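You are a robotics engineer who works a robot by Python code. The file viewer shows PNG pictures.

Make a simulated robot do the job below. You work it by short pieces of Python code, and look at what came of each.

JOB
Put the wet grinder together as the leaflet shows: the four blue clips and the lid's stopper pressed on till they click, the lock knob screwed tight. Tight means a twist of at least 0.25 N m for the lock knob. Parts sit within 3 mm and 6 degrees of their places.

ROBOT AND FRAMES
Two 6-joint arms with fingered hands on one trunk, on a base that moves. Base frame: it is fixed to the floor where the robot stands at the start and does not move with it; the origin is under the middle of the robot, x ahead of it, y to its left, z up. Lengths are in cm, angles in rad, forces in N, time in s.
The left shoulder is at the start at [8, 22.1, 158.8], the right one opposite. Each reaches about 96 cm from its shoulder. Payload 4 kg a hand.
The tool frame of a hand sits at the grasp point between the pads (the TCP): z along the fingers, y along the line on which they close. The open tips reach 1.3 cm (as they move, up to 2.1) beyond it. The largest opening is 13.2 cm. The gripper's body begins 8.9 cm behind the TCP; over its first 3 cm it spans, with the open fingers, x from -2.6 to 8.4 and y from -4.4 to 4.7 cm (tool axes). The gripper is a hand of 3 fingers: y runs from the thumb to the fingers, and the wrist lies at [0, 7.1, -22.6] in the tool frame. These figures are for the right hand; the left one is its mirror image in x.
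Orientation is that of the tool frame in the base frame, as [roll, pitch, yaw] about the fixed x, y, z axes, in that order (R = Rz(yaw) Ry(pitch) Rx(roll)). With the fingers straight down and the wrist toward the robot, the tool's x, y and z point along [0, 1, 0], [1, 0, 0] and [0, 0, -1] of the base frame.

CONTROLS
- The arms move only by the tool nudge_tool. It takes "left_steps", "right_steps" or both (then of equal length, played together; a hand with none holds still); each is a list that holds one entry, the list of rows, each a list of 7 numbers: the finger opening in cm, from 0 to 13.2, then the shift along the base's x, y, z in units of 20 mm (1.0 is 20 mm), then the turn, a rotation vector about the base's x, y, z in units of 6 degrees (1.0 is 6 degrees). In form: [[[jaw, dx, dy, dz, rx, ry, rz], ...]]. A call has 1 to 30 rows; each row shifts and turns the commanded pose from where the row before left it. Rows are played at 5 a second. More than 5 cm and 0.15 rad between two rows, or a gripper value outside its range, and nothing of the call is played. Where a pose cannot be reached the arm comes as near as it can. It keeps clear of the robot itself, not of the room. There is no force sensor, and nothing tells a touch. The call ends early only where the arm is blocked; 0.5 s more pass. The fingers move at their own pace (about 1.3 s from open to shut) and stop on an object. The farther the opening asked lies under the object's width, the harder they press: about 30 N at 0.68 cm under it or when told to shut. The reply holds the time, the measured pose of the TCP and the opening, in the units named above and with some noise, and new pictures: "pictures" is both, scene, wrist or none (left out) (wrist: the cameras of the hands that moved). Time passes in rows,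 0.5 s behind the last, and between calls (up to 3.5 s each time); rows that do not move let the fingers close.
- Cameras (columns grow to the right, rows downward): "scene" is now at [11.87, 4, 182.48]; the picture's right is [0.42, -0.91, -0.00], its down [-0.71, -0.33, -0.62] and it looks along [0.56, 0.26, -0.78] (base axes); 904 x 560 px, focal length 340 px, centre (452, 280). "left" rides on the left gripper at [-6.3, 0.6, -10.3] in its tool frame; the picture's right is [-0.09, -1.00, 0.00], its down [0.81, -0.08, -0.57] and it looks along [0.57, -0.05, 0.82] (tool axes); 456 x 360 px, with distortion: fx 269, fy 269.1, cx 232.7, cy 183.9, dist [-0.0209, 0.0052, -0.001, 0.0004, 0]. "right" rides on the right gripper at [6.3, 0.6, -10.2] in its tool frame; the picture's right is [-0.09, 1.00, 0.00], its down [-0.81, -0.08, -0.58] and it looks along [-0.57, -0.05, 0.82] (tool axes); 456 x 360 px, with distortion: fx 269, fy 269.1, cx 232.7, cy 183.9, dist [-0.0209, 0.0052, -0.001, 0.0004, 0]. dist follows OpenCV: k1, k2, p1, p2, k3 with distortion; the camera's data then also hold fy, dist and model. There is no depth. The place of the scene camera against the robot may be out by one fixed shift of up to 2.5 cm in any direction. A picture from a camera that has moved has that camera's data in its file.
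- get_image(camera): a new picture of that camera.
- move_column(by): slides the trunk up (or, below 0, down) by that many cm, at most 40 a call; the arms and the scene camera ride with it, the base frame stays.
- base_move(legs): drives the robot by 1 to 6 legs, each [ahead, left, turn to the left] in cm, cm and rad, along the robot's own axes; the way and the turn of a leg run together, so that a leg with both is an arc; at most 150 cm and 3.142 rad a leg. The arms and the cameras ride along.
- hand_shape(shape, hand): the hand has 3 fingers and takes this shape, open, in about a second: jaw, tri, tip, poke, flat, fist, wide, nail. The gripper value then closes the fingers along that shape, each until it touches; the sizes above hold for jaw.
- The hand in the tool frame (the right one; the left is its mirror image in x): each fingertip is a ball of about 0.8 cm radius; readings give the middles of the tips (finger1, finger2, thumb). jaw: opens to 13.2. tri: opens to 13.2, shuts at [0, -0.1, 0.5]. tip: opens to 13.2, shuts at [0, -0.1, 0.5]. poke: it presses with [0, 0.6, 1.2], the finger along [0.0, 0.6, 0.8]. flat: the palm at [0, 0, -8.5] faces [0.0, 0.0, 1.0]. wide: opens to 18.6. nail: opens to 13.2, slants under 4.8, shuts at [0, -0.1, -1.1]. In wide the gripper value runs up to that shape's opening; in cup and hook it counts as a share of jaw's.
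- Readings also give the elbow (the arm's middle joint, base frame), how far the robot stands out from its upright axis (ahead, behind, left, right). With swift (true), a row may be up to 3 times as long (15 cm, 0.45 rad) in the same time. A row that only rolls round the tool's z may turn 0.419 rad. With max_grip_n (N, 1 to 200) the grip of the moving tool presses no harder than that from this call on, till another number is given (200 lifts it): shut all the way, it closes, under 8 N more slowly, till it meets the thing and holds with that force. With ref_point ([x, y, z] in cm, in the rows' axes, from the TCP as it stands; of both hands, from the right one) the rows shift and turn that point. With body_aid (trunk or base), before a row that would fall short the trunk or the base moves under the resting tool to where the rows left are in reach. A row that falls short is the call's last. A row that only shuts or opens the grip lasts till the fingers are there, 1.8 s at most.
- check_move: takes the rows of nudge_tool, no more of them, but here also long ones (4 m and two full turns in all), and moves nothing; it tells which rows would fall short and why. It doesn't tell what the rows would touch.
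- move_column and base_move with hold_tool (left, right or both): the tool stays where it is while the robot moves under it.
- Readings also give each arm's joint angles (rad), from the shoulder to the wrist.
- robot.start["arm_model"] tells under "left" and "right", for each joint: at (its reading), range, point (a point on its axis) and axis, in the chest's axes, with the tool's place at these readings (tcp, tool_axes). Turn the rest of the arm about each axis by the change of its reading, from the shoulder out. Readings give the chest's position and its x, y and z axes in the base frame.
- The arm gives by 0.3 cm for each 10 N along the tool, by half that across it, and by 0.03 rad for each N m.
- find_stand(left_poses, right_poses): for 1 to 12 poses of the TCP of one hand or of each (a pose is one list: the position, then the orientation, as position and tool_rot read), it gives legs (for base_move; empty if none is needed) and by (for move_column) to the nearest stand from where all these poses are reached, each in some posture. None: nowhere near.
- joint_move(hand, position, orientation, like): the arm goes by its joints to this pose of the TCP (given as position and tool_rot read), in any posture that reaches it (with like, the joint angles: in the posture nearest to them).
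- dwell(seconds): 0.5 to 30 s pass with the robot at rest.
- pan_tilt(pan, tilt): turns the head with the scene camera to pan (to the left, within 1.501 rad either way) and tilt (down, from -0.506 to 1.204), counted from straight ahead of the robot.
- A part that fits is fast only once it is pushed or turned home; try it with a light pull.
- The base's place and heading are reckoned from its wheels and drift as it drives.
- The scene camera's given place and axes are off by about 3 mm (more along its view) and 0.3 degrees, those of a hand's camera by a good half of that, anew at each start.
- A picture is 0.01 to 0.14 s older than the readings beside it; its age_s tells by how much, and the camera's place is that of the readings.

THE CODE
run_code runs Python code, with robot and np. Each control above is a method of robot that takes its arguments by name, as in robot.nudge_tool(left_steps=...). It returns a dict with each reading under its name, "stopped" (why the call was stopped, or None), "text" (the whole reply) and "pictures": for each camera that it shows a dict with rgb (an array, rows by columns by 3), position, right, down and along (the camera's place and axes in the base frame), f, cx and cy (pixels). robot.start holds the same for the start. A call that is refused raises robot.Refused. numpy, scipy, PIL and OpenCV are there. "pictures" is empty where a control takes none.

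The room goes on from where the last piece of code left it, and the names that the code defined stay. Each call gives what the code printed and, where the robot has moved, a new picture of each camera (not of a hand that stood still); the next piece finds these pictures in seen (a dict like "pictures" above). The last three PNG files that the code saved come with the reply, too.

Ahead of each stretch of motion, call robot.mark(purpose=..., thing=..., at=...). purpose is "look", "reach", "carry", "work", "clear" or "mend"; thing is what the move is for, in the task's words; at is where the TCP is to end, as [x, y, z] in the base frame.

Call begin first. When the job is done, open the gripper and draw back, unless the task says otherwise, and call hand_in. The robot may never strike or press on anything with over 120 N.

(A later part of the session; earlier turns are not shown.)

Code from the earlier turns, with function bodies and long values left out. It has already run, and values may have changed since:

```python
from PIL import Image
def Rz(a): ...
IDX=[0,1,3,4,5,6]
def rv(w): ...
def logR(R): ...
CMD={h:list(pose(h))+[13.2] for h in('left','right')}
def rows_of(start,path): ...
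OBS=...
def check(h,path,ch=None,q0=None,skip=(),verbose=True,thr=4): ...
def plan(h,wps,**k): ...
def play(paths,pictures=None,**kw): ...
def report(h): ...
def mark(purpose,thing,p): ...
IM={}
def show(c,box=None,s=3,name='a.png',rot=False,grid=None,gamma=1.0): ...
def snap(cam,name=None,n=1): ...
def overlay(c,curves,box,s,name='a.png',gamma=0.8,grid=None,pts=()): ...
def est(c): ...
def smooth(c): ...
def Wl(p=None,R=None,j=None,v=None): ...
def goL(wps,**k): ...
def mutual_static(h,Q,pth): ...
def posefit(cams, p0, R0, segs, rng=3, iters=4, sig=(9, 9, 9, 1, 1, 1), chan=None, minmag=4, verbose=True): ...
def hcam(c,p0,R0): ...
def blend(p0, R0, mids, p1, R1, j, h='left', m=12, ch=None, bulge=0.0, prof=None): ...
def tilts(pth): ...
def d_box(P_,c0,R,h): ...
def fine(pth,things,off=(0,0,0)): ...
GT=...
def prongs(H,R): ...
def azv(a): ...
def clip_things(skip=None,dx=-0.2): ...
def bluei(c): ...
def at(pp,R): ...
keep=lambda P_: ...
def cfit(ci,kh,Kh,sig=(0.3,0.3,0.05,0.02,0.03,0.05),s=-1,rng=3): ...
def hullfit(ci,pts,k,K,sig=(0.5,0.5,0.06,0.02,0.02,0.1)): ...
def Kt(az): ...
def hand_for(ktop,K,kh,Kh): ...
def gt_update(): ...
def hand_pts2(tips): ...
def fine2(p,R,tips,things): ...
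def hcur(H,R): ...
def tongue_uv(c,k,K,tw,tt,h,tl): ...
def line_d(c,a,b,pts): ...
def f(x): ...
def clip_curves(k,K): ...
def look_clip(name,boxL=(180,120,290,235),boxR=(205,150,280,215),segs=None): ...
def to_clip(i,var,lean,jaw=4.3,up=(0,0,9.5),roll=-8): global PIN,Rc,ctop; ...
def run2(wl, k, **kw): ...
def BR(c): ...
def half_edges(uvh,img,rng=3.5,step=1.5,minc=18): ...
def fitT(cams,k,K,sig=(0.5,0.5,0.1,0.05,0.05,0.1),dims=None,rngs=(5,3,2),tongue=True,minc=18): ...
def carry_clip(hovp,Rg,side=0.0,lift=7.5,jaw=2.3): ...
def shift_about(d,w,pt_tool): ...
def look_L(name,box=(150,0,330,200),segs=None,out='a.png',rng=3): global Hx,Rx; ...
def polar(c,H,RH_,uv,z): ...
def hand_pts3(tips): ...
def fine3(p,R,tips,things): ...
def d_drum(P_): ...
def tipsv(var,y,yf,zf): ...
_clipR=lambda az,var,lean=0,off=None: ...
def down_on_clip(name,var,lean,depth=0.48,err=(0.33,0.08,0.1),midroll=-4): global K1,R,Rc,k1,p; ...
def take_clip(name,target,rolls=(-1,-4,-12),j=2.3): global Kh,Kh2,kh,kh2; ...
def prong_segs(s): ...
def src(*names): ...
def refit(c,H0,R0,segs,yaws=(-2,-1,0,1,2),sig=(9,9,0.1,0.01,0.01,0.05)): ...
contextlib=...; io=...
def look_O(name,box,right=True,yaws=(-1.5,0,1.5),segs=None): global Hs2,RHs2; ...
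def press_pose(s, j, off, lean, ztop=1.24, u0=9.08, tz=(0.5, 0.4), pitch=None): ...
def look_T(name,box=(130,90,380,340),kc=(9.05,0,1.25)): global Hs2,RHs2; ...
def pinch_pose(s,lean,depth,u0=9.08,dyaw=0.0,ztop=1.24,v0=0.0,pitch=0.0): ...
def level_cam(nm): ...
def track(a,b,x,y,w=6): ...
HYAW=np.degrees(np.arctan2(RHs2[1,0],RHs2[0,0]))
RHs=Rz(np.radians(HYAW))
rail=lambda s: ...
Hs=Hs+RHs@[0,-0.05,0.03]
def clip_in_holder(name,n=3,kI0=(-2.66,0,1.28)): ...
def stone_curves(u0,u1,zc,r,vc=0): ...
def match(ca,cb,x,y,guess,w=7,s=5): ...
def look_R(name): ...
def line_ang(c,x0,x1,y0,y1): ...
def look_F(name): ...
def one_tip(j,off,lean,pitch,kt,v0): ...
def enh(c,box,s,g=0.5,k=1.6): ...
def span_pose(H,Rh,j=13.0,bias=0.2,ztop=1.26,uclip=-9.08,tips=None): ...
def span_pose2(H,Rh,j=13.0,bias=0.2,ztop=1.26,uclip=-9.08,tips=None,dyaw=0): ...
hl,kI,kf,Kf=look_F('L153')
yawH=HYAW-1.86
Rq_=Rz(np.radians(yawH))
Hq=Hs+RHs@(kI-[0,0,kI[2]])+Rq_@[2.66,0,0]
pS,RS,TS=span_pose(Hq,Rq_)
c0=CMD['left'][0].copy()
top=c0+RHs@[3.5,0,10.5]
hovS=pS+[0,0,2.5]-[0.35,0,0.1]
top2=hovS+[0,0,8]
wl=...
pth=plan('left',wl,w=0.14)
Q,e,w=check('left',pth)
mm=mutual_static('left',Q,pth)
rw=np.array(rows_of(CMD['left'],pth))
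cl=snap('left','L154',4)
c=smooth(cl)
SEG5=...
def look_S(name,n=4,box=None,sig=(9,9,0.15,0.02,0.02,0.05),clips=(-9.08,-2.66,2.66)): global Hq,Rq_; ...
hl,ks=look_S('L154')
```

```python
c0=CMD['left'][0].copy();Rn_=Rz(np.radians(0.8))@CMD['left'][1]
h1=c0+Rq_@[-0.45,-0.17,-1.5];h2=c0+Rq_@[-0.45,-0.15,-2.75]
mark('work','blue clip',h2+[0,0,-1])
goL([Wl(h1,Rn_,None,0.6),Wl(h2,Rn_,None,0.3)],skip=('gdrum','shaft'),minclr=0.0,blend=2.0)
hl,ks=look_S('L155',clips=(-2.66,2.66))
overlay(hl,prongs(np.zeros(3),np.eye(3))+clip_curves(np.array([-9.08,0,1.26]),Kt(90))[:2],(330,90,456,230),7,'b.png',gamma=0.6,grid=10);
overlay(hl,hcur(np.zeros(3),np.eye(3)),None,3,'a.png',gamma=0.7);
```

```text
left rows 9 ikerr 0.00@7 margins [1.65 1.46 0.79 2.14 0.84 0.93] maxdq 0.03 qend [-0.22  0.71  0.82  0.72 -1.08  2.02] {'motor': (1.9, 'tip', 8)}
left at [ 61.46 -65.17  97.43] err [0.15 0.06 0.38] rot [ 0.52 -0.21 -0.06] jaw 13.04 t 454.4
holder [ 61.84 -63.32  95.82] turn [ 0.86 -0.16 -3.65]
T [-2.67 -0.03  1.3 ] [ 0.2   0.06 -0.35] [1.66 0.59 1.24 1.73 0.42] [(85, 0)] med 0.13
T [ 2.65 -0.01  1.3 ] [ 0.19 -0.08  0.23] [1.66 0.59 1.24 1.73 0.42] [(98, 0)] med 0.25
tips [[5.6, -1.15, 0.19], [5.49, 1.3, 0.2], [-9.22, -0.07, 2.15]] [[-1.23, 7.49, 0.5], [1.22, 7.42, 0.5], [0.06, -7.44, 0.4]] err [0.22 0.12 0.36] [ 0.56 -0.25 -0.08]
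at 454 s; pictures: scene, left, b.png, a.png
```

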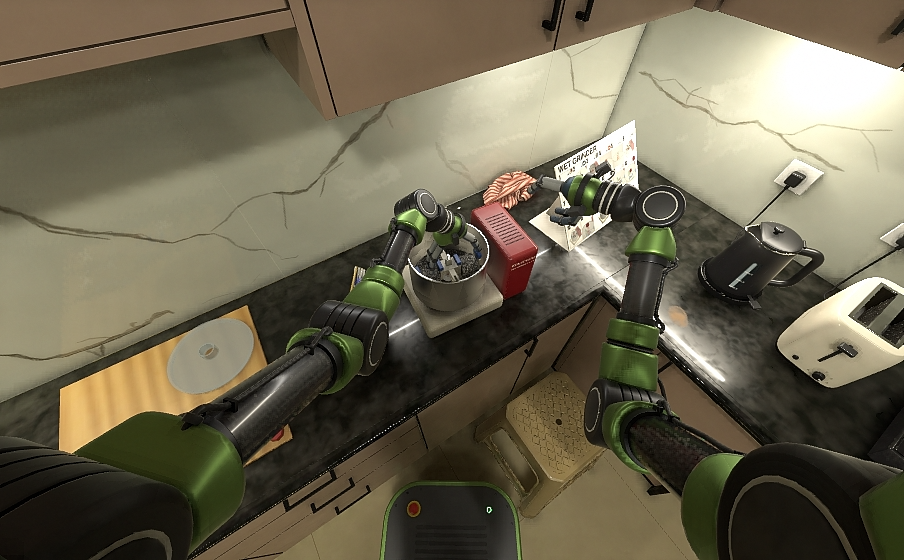

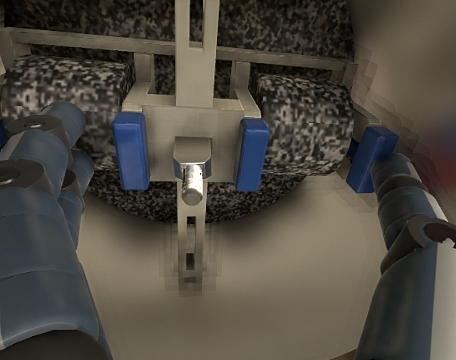

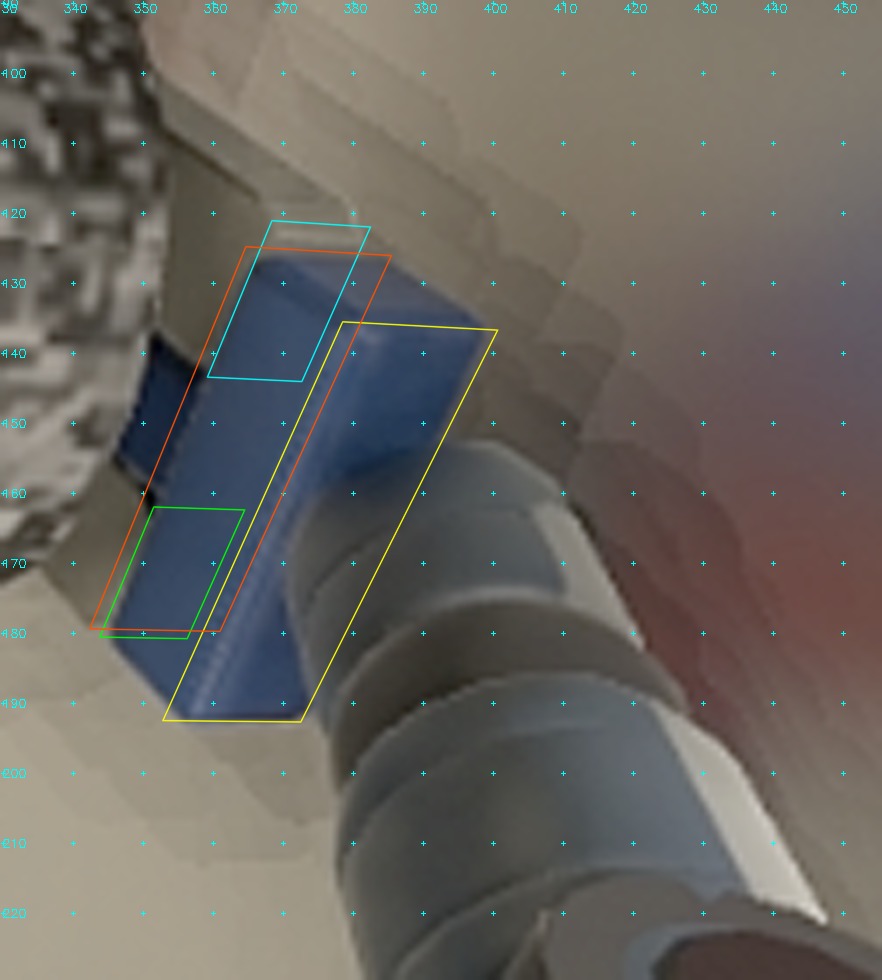

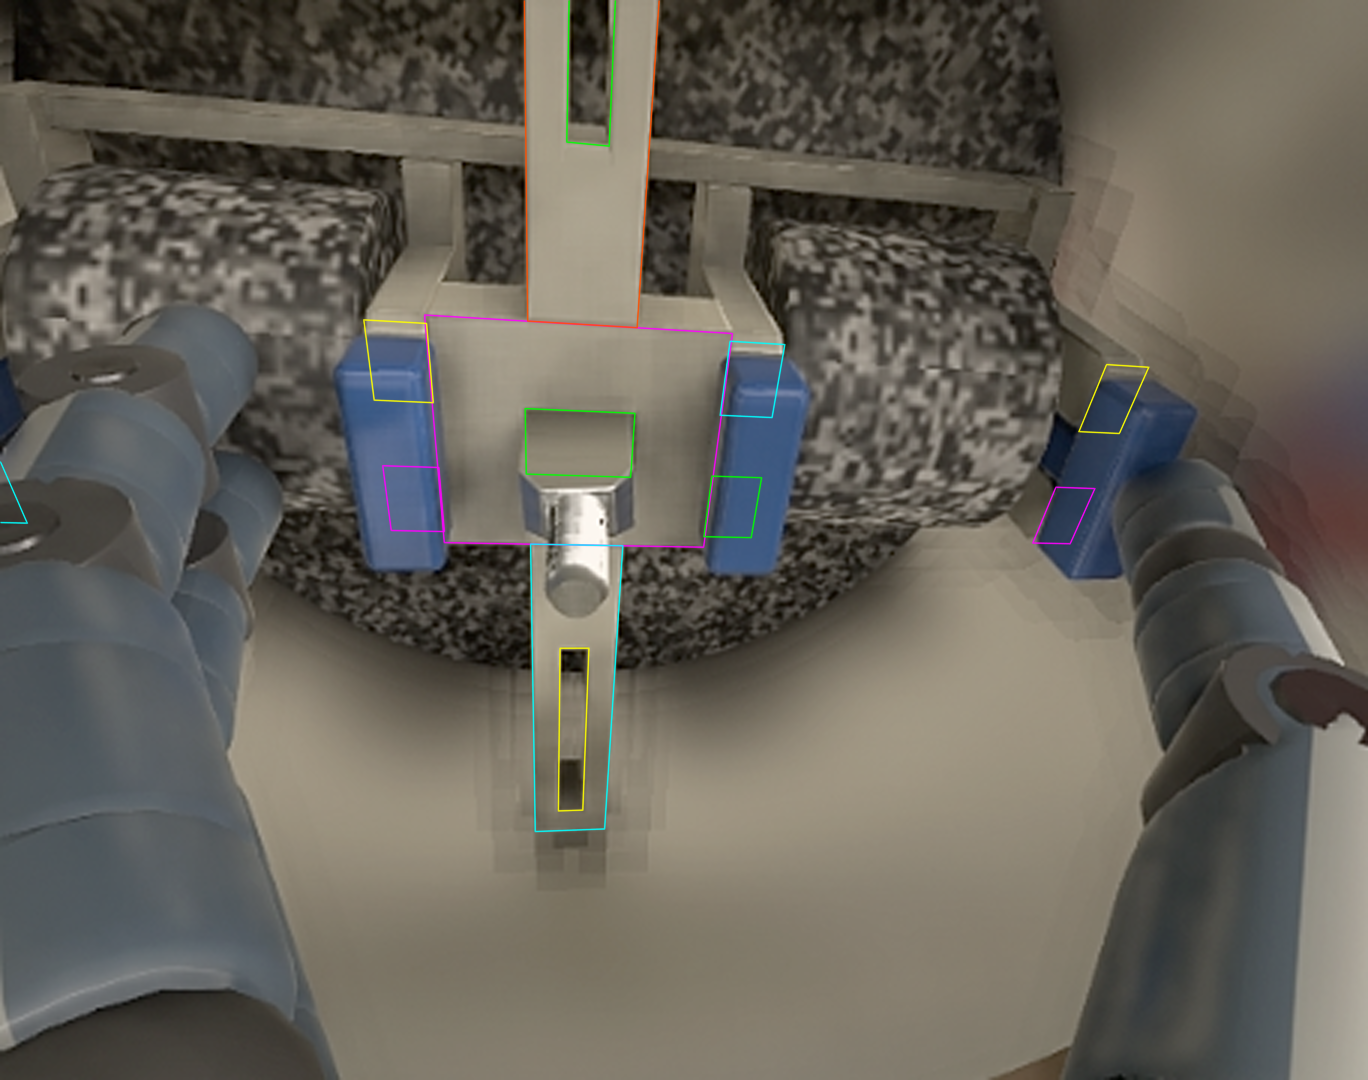

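```python
c0=CMD['left'][0].copy();TOUCH=c0.copy()
goL([Wl(c0+Rq_@[0.12,0.04,-0.65],None,None,0.2)],skip=('gdrum','shaft'),minclr=0.0,blend=1.0)
hl,ks=look_S('L156',clips=(-2.66,2.66))
def ro_view(nms,out='b.png',box=(335,105,435,215)):
    Image.fromarray(np.hstack([show(IM[n],box,int(1500/len(nms)/(box[2]-box[0])),None,gamma=0.55,grid=10) for n in nms])).save(out)
ro_view(['L155','L156'])
overlay(hl,prongs(np.zeros(3),np.eye(3))+clip_curves(np.array([-9.08,0,1.26]),Kt(90))[:2],(330,90,456,230),7,'a.png',gamma=0.6,grid=10);
```

```text
left rows 5 ikerr 0.00@2 margins [1.65 1.45 0.75 2.13 0.93 0.99] maxdq 0.01 qend [-0.22  0.71  0.79  0.73 -1.06  1.99] {'motor': (1.9, 'tip', 0)}
left at [ 61.51 -65.1   97.44] err [ 0.22 -0.01  1.04] rot [ 1.28 -0.51  0.12] jaw 12.93 t 456.1
holder [ 61.87 -63.33  95.85] turn [ 0.85 -0.07 -3.5 ]
T [-2.66 -0.03  1.29] [ 0.15  0.02 -0.22] [1.66 0.59 1.24 1.73 0.42] [(84, 0)] med 0.12
T [ 2.65 -0.01  1.3 ] [ 0.2  -0.11  0.47] [1.66 0.59 1.24 1.73 0.42] [(98, 0)] med 0.20
tips [[5.36, -1.11, 0.18], [5.49, 1.32, 0.16], [-9.32, -0.07, 1.92]] [[-1.21, 7.25, 0.51], [1.22, 7.42, 0.5], [0.04, -7.51, 0.39]] err [ 0.24 -0.04  0.9 ] [ 1.32 -0.5   0.09]
at 456 s; pictures: scene, b.png, a.png
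```

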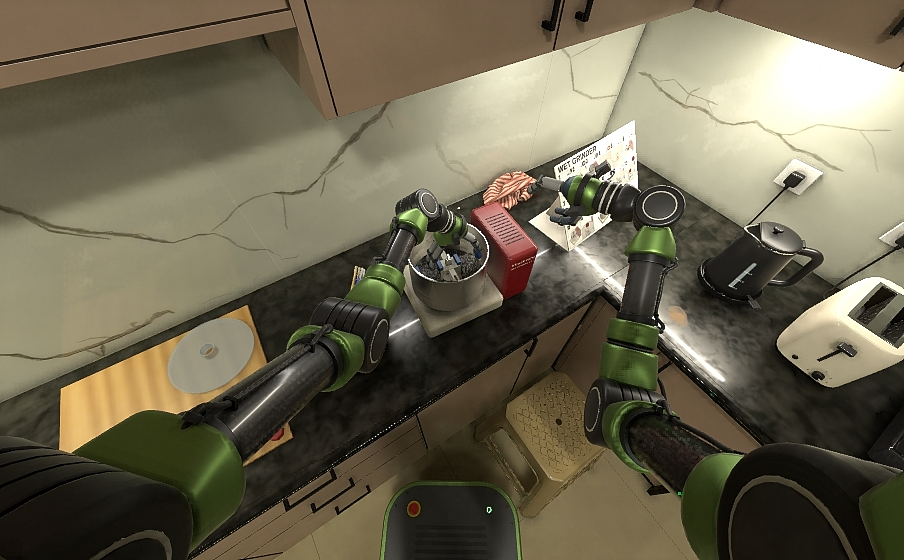

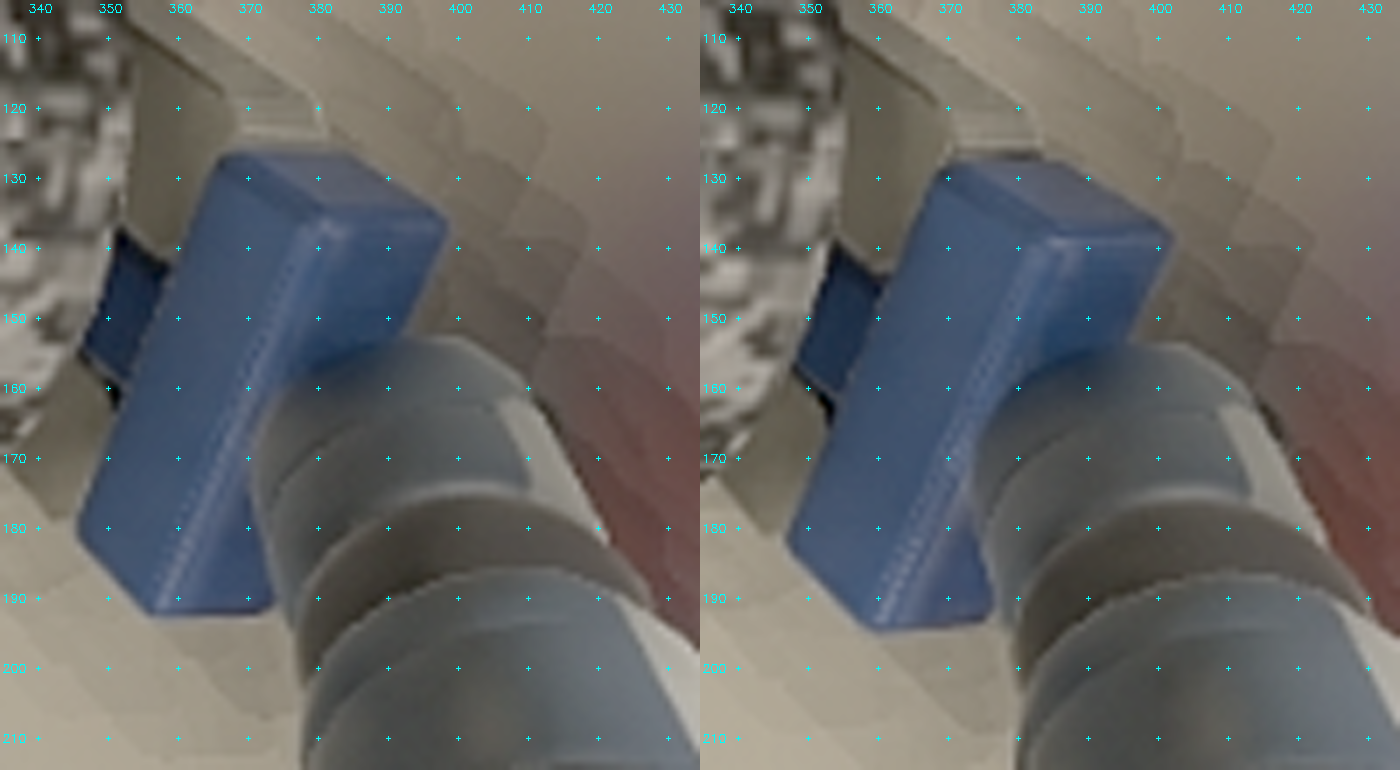

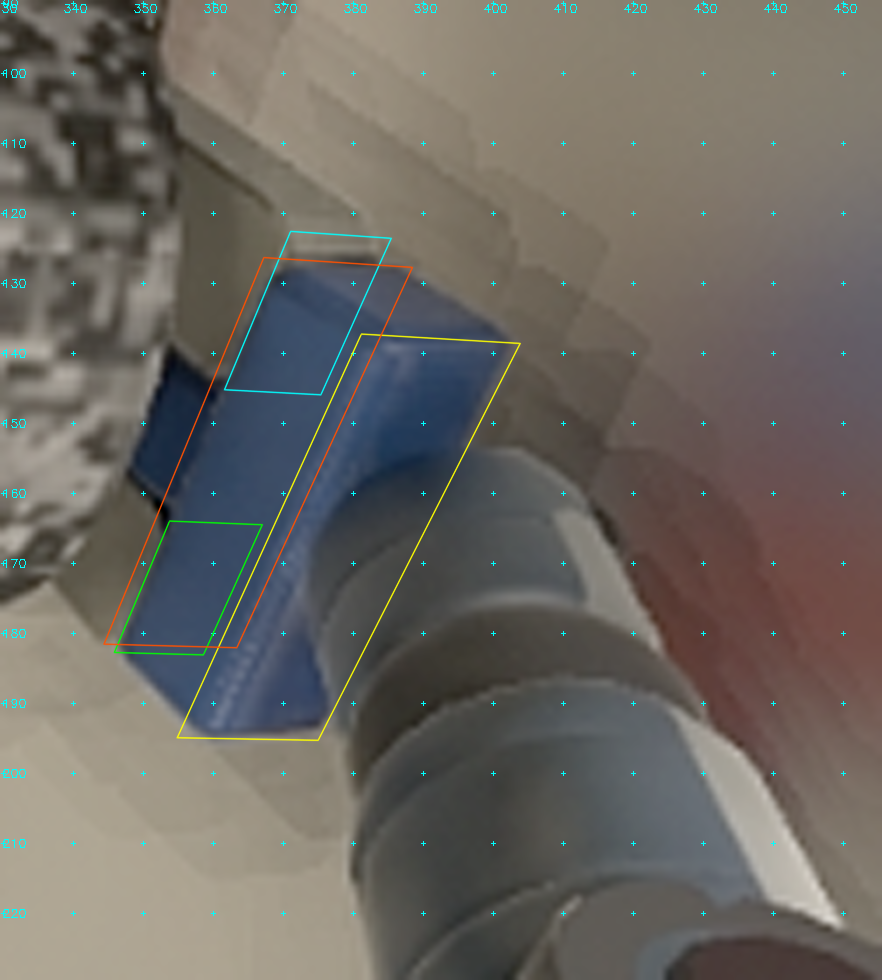

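```python
Rp=rv(-Rq_[:,1]*np.radians(1.05))@CMD['left'][1]
c0=CMD['left'][0].copy();FREE=TOUCH+Rq_@[0.26,0.05,0.65]
goL([Wl(np.r_[c0[:2],TOUCH[2]+0.5],None,None,0.4),Wl(FREE,Rp,None,0.2)],skip=('gdrum','shaft'),minclr=0.0,blend=1.5)
hl,ks=look_S('L157',clips=(-9.08,-2.66))
ro_view(['L155','L157'])
```

```text
left rows 6 ikerr 0.00@2 margins [1.65 1.45 0.75 2.13 0.9  0.97] maxdq 0.02 qend [-0.22  0.71  0.83  0.7  -1.1   2.04] {'motor': (2.0, 'tip', 0)}
left at [ 61.45 -64.71  97.67] err [ 0.14  0.26 -0.03] rot [-0.07 -0.15 -0.06] jaw 13.08 t 457.7
holder [ 61.85 -63.25  95.82] turn [ 0.17  0.52 -3.81]
T [-9.06  0.02  1.28] [0.07 0.06 0.35] [1.66 0.59 1.24 1.73 0.42] [(79, 0)] med 0.19
T [-2.66 -0.    1.28] [ 0.08  0.05 -0.39] [1.66 0.59 1.24 1.73 0.42] [(82, 0)] med 0.13
tips [[5.69, -0.96, 0.6], [5.44, 1.45, 0.37], [-8.89, 0.06, 2.09]] [[-1.21, 7.25, 0.51], [1.21, 7.06, 0.74], [0.05, -7.39, 0.52]] err [ 0.14  0.29 -0.03] [-0.02 -0.11 -0.07]
at 458 s; pictures: scene, left, b.png
```

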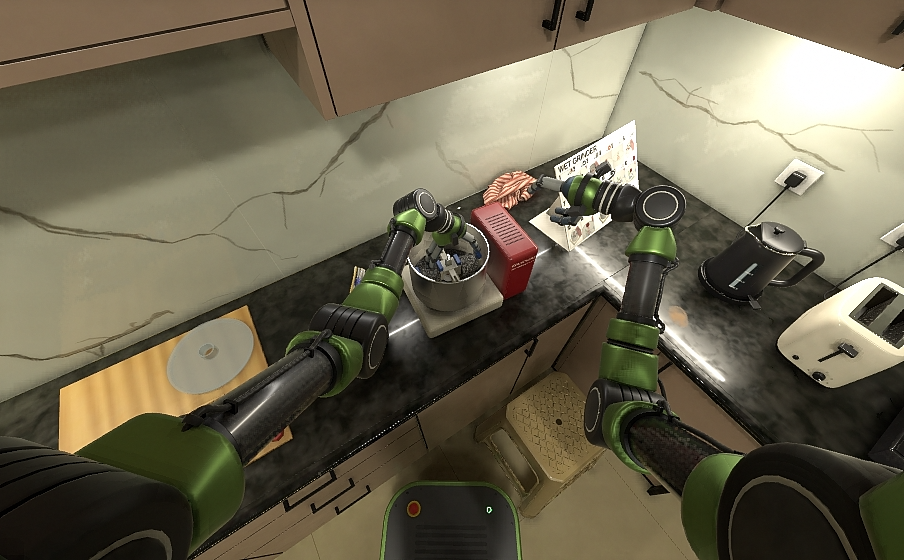

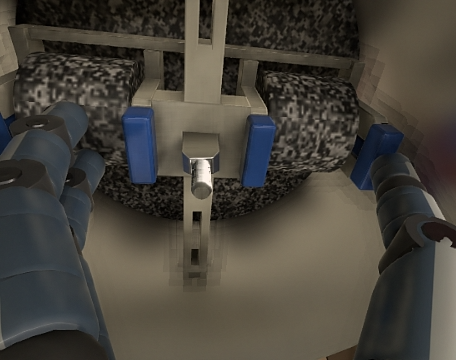

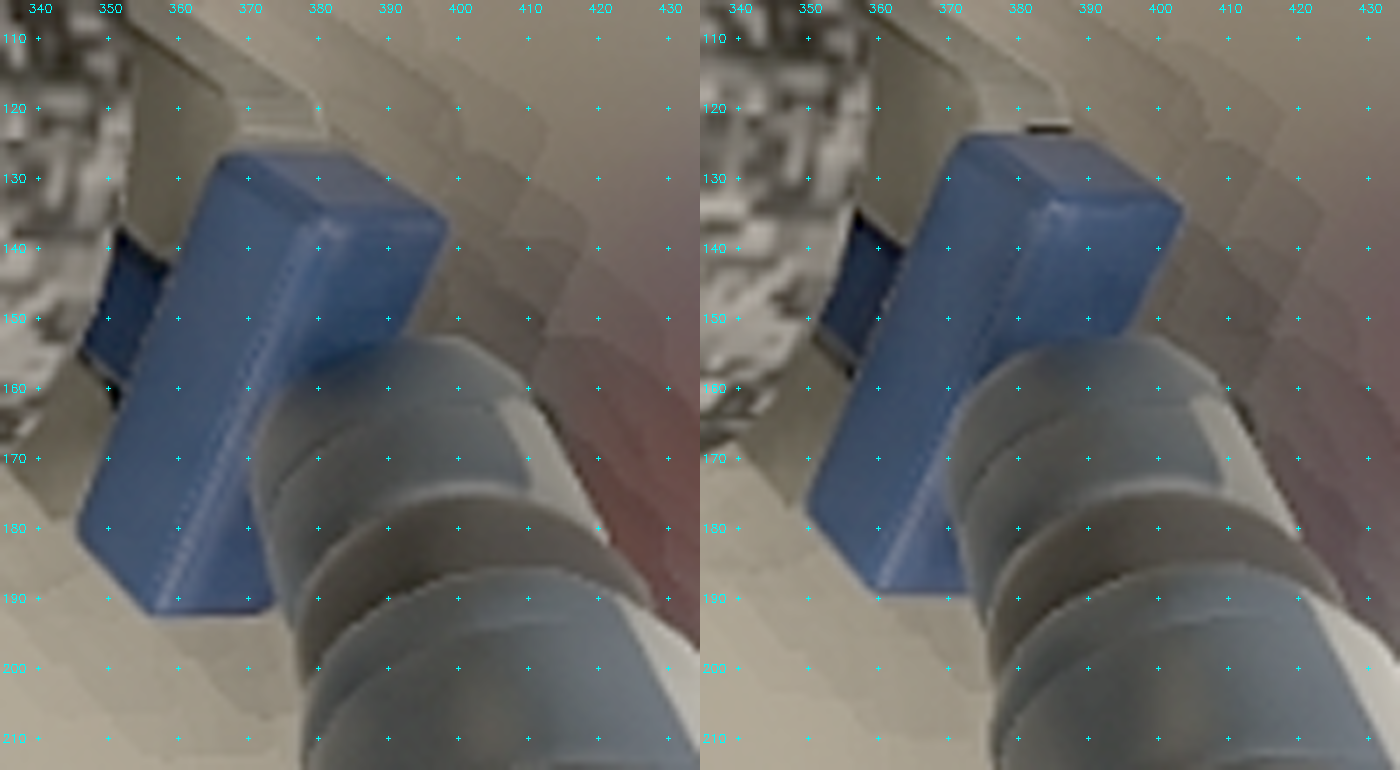

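```python
goL([Wl(FREE+[0,0,-1.2],None,None,0.22)],skip=('gdrum','shaft'),minclr=0.0,blend=1.5)
hl,ks=look_S('L158',clips=(-2.66,))
ro_view(['L157','L158'])
```

```text
left rows 7 ikerr 0.00@4 margins [1.64 1.45 0.77 2.15 0.9  0.96] maxdq 0.01 qend [-0.22  0.71  0.8   0.71 -1.08  2.01] {'motor': (2.1, 'tip', 0)}
left at [ 61.61 -64.78  97.27] err [0.3  0.19 0.77] rot [ 0.23 -0.43 -0.23] jaw 13.04 t 459.6
holder [ 61.9  -63.37  95.76] turn [ 1.16  0.06 -3.62]
T [-2.66 -0.02  1.29] [ 0.13  0.07 -0.2 ] [1.66 0.59 1.24 1.73 0.42] [(85, 0)] med 0.15
tips [[5.8, -1.09, 0.12], [5.8, 1.36, 0.13], [-8.97, 0.0, 1.94]] [[-1.21, 7.39, 0.53], [1.24, 7.42, 0.49], [0.06, -7.48, 0.42]] err [0.28 0.11 0.72] [ 0.27 -0.43 -0.14]
at 460 s; pictures: scene, left, b.png
```

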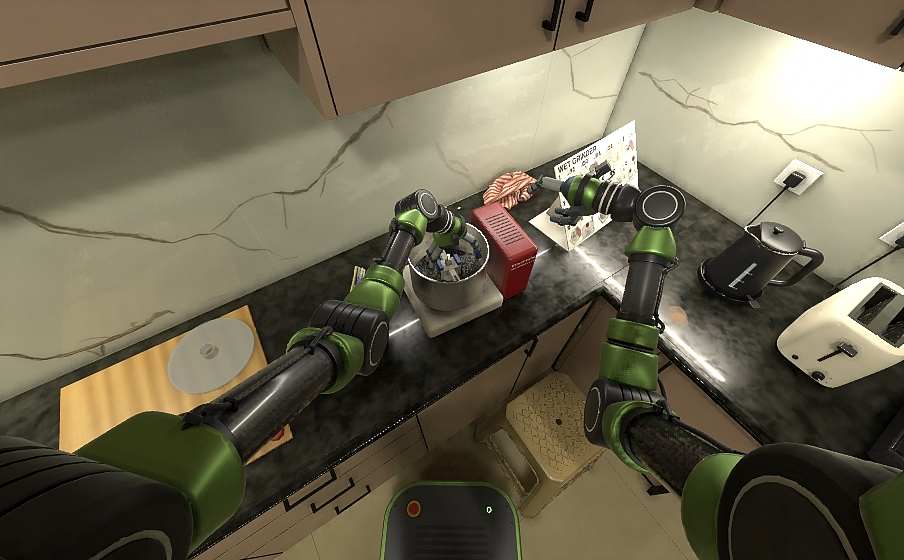

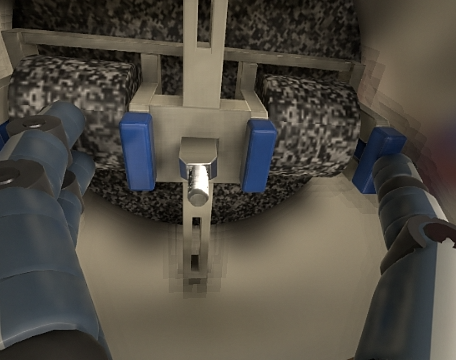

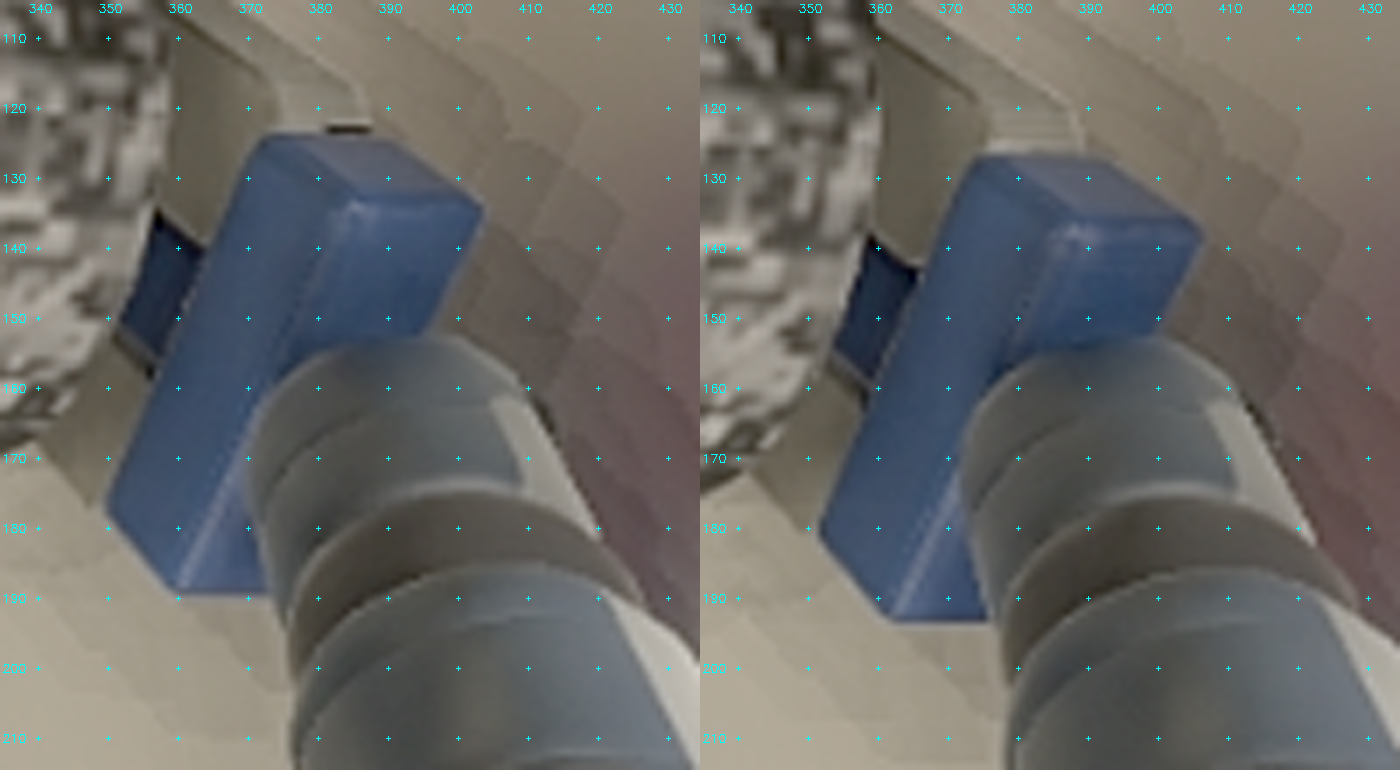

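```python
Rp2=rv(-Rq_[:,1]*np.radians(0.25))@CMD['left'][1]
goL([Wl(FREE+[0,0,-2.15],Rp2,None,0.2)],skip=('gdrum','shaft'),minclr=0.0,blend=1.5)
hl,ks=look_S('L159',clips=(-2.66,))
ro_view(['L158','L159'])
```

```text
left rows 6 ikerr 0.00@5 margins [1.64 1.43 0.69 2.14 0.94 1.  ] maxdq 0.01 qend [-0.22  0.74  0.72  0.72 -1.04  1.98] {'motor': (2.1, 'tip', 0)}
left at [ 61.7  -64.98  97.31] err [ 0.39 -0.01  1.76] rot [ 0.53 -0.6   0.06] jaw 13.11 t 461.6
holder [ 61.95 -63.43  95.93] turn [ 0.98  0.14 -3.25]
T [-2.66 -0.02  1.28] [ 0.08  0.05 -0.32] [1.66 0.59 1.24 1.73 0.42] [(85, 0)] med 0.11
tips [[5.66, -1.21, 0.19], [5.75, 1.28, 0.12], [-9.05, -0.02, 1.75]] [[-1.25, 7.3, 0.47], [1.24, 7.42, 0.49], [0.06, -7.48, 0.42]] err [ 0.38 -0.02  1.75] [ 0.48 -0.61  0.01]
at 462 s; pictures: scene, b.png
```

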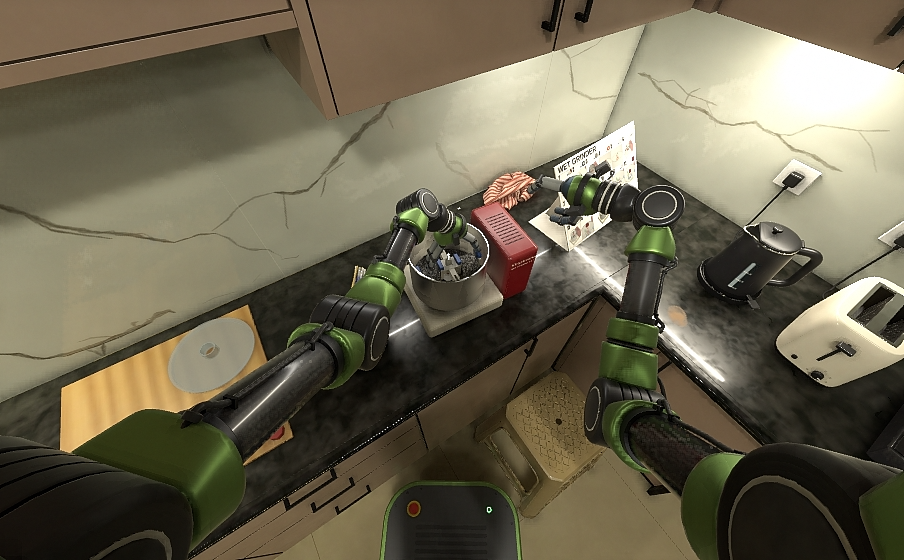

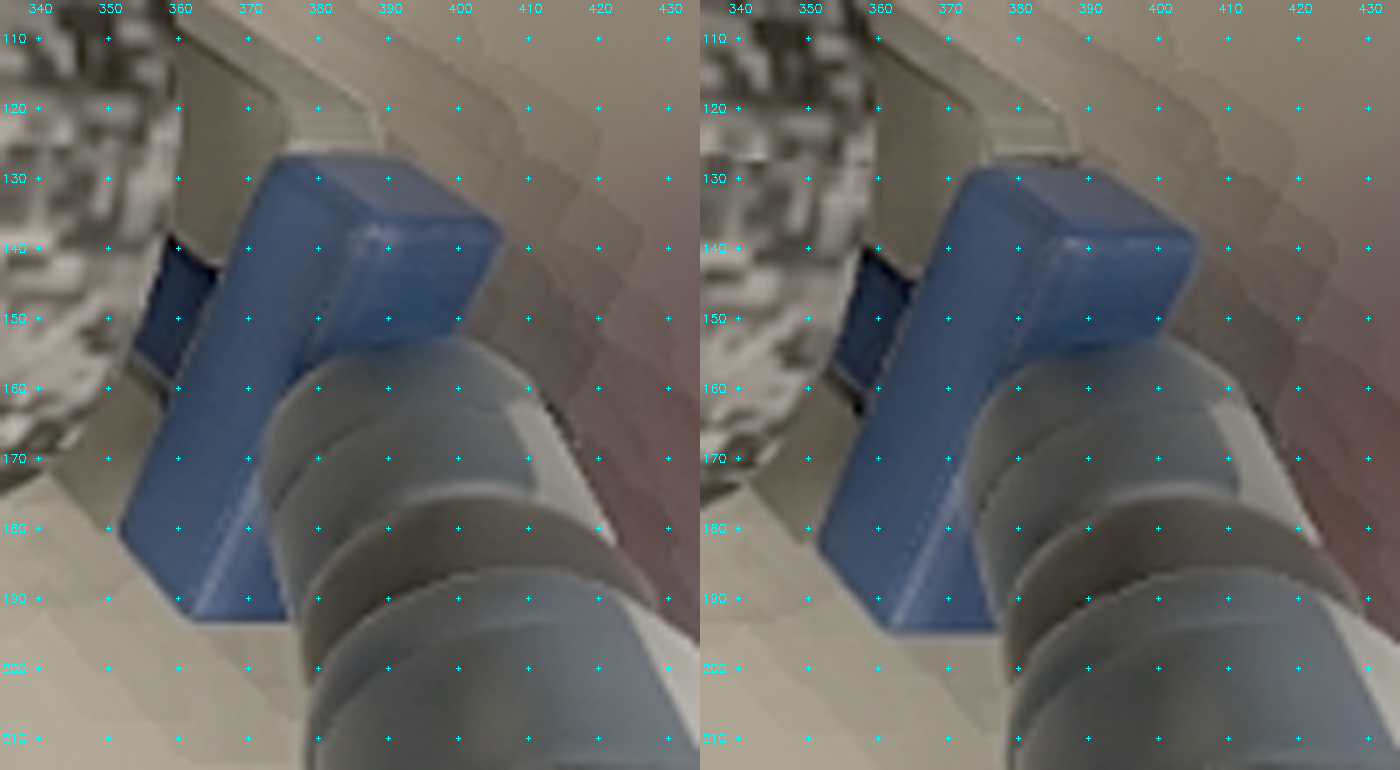

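```python
mark('work','blue clip',FREE+Rq_@[0.5,0,-0.65])
goL([Wl(FREE+[0,0,-0.65],Rp2,None,0.5),Wl(FREE+Rq_@[0.5,0,-0.65],Rp2,None,0.15)],skip=('gdrum','shaft'),minclr=0.0,blend=1.0)
hl,ks=look_S('L160',clips=(-9.08,-2.66,))
ro_view(['L159','L160'])
```

```text
left rows 8 ikerr 0.00@3 margins [1.64 1.41 0.66 2.14 0.92 0.99] maxdq 0.02 qend [-0.22  0.72  0.79  0.71 -1.09  2.01] {'motor': (2.1, 'tip', 0)}
left at [ 61.56 -64.42  97.51] err [0.16 0.05 0.45] rot [ 0.27 -0.09 -0.11] jaw 13.08 t 463.9
holder [ 61.86 -63.32  95.84] turn [ 0.96  0.34 -3.61]
T [-9.05 -0.01  1.27] [0.   0.06 0.37] [1.66 0.59 1.24 1.73 0.42] [(77, 0)] med 0.18
T [-2.66 -0.02  1.29] [ 0.13  0.09 -0.3 ] [1.66 0.59 1.24 1.73 0.42] [(85, 0)] med 0.14
tips [[6.09, -1.08, 0.37], [5.67, 1.37, 0.21], [-8.56, 0.0, 2.03]] [[-1.25, 7.3, 0.47], [1.21, 6.93, 0.65], [0.02, -7.43, 0.39]] err [0.19 0.02 0.37] [ 0.28 -0.07 -0.1 ]
at 464 s; pictures: scene, left, b.png
```

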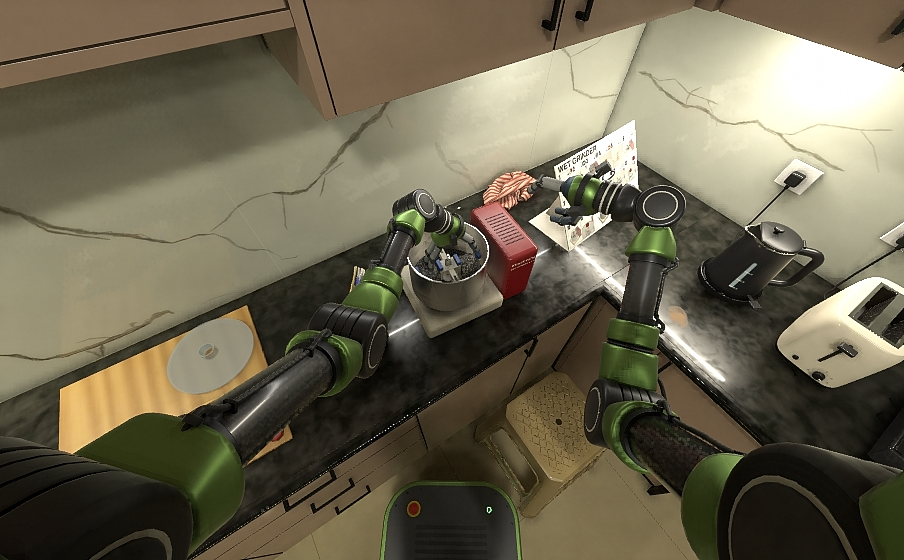

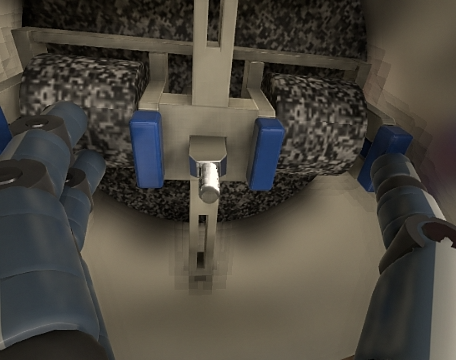

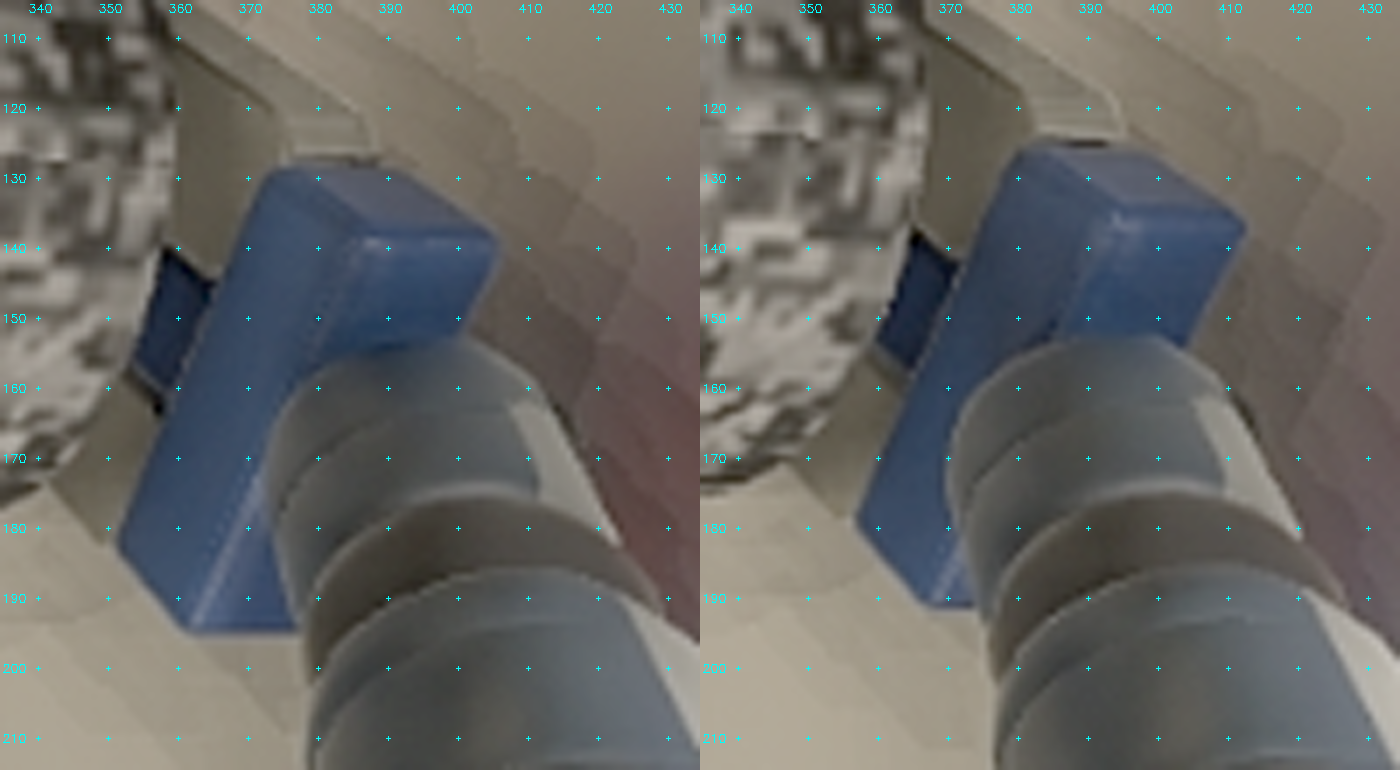

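```python
Hs=np.r_[61.86,-63.28,95.82];HYAW=83-3.7;RHs=Rz(np.radians(HYAW));gt_update()
def green_px(c):
    im=c['rgb'].astype(int);m=(im[...,1]>im[...,0]*1.35+6)&(im[...,1]>im[...,2]*1.15+4);return m
print([(n,int(green_px(c).sum())) for n,c in IM.items() if n[0]=='L' and isinstance(c,dict) and 'rgb' in c and green_px(c).sum()>1500])
print(OBS['wipers'])
Image.fromarray(np.vstack([np.hstack([show(IM[n],None,2,None,gamma=0.8) for n in pr]) for pr in (('L45','L58'),('L60','L87'))])).save('a.png')
```

```text
[('L45', 2208), ('L46', 2530), ('L58', 1546)]
('box', (53, -6.5, 82), (58.7, -1, 88.8))
at 464 s; pictures: a.png
```

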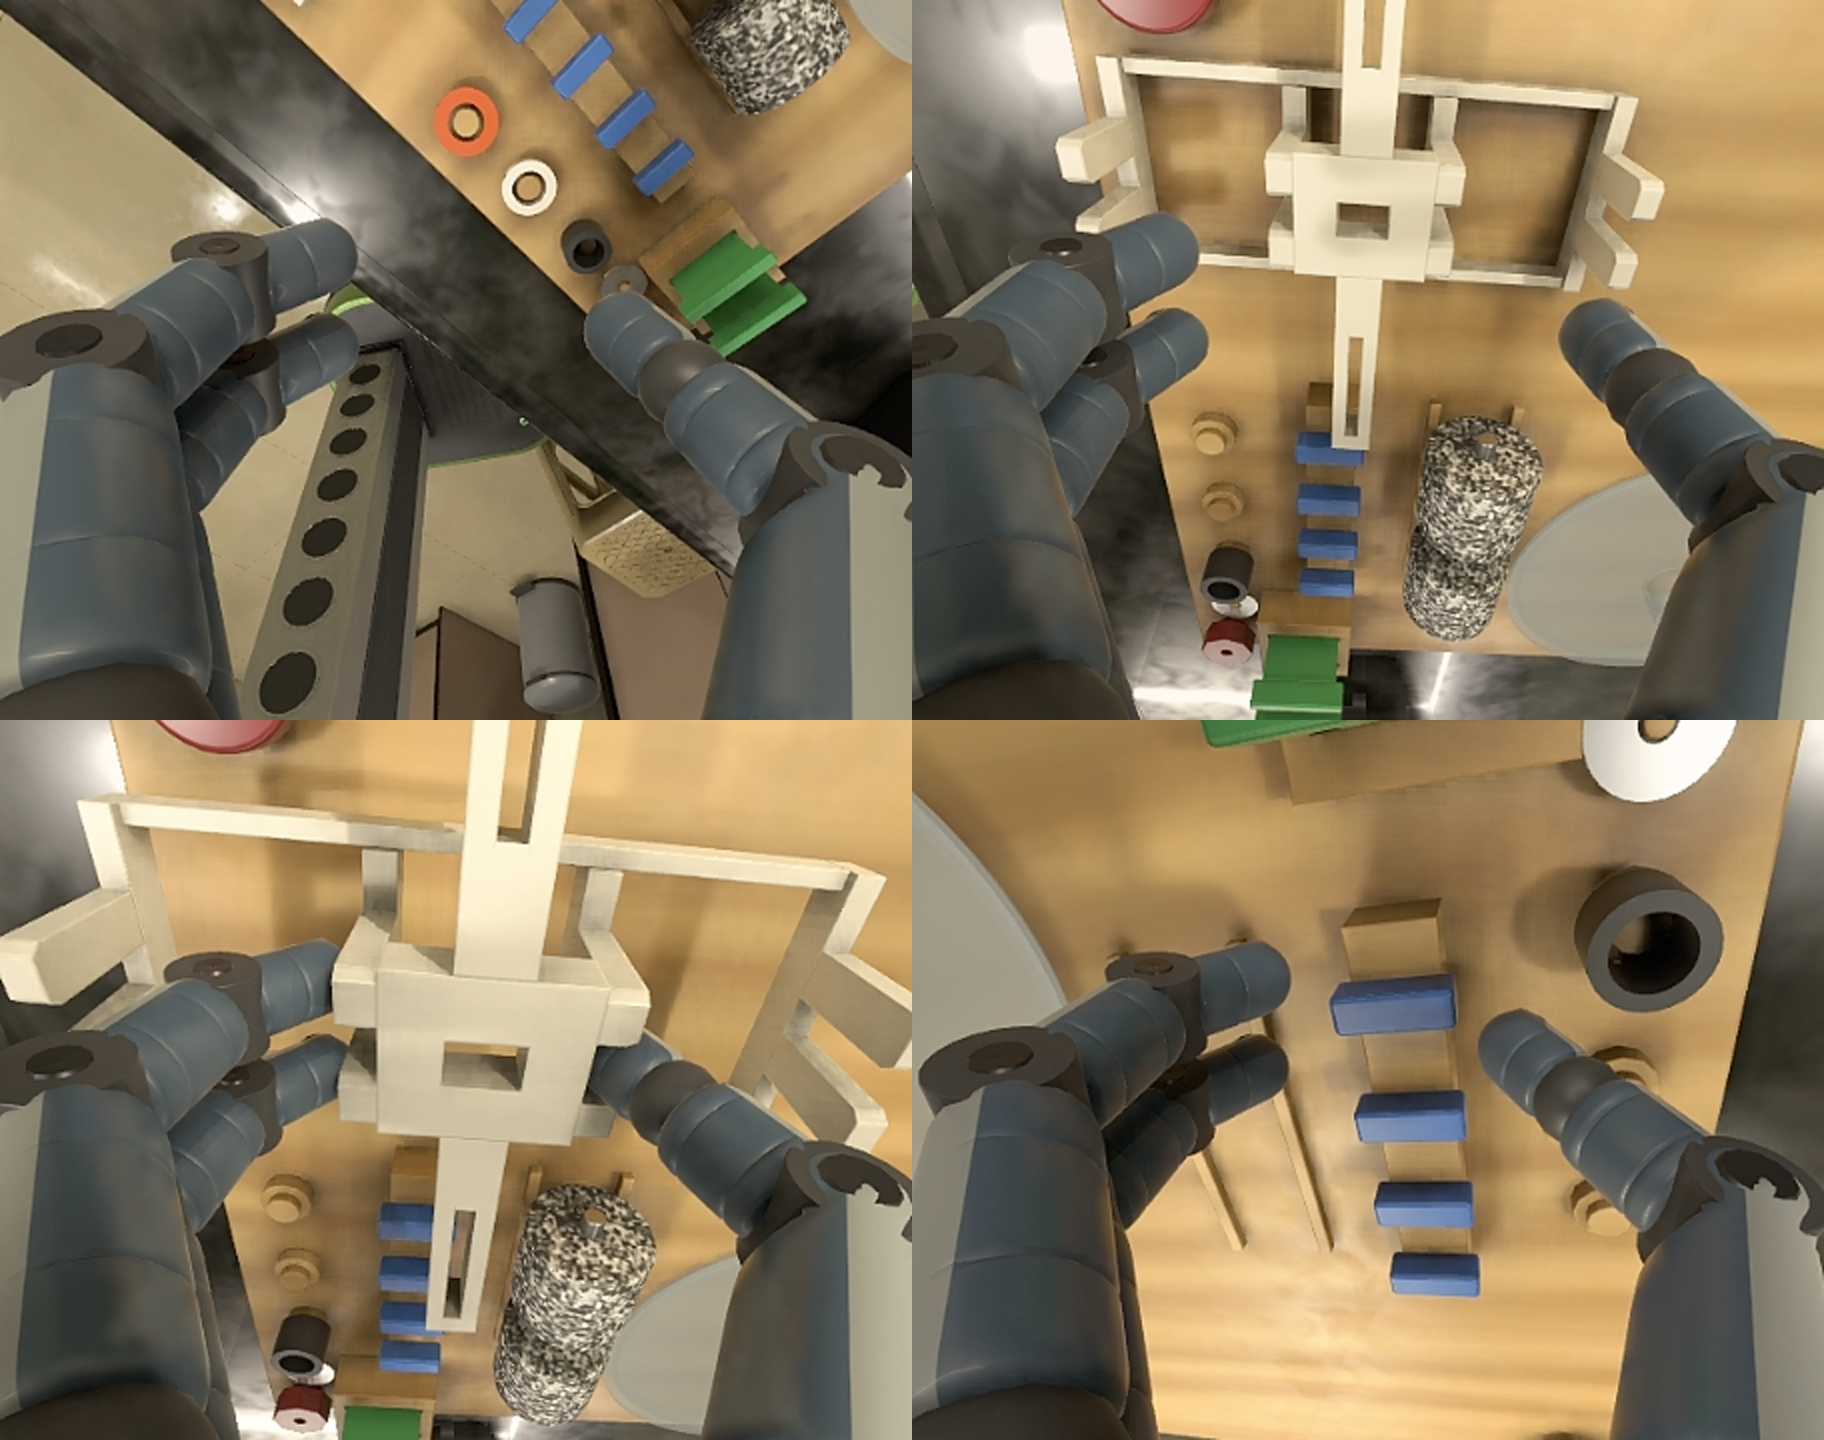

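```python
def bb(c,pad=12):
    m=green_px(c);ys,xs=np.nonzero(m[:,100:]);xs=xs+100;return (max(xs.min()-pad,0),max(ys.min()-pad,0),min(xs.max()+pad,456),min(ys.max()+pad,360))
a=show(IM['L45'],(310,90,420,190),7,None,gamma=0.8,grid=10);b=show(IM['L58'],(150,280,250,360),7,None,gamma=0.8,grid=10)
print(bb(IM['L46']))
o=np.zeros((700,1470,3),np.uint8);o[:,:770]=a;o[:560,770:]=b;Image.fromarray(o).save('a.png')
show(IM['L46'],None,3,'b.png',gamma=0.8,grid=20)
r4=IM['R4']
Image.fromarray(np.hstack([show(r4,(140,90,250,200),7,None,rot=True),show(r4,(100,70,210,180),7,None,rot=True)])).save('c.png')
```

```text
(np.int64(368), np.int64(151), 456, np.int64(238))
at 464 s; pictures: a.png, b.png, c.png
```

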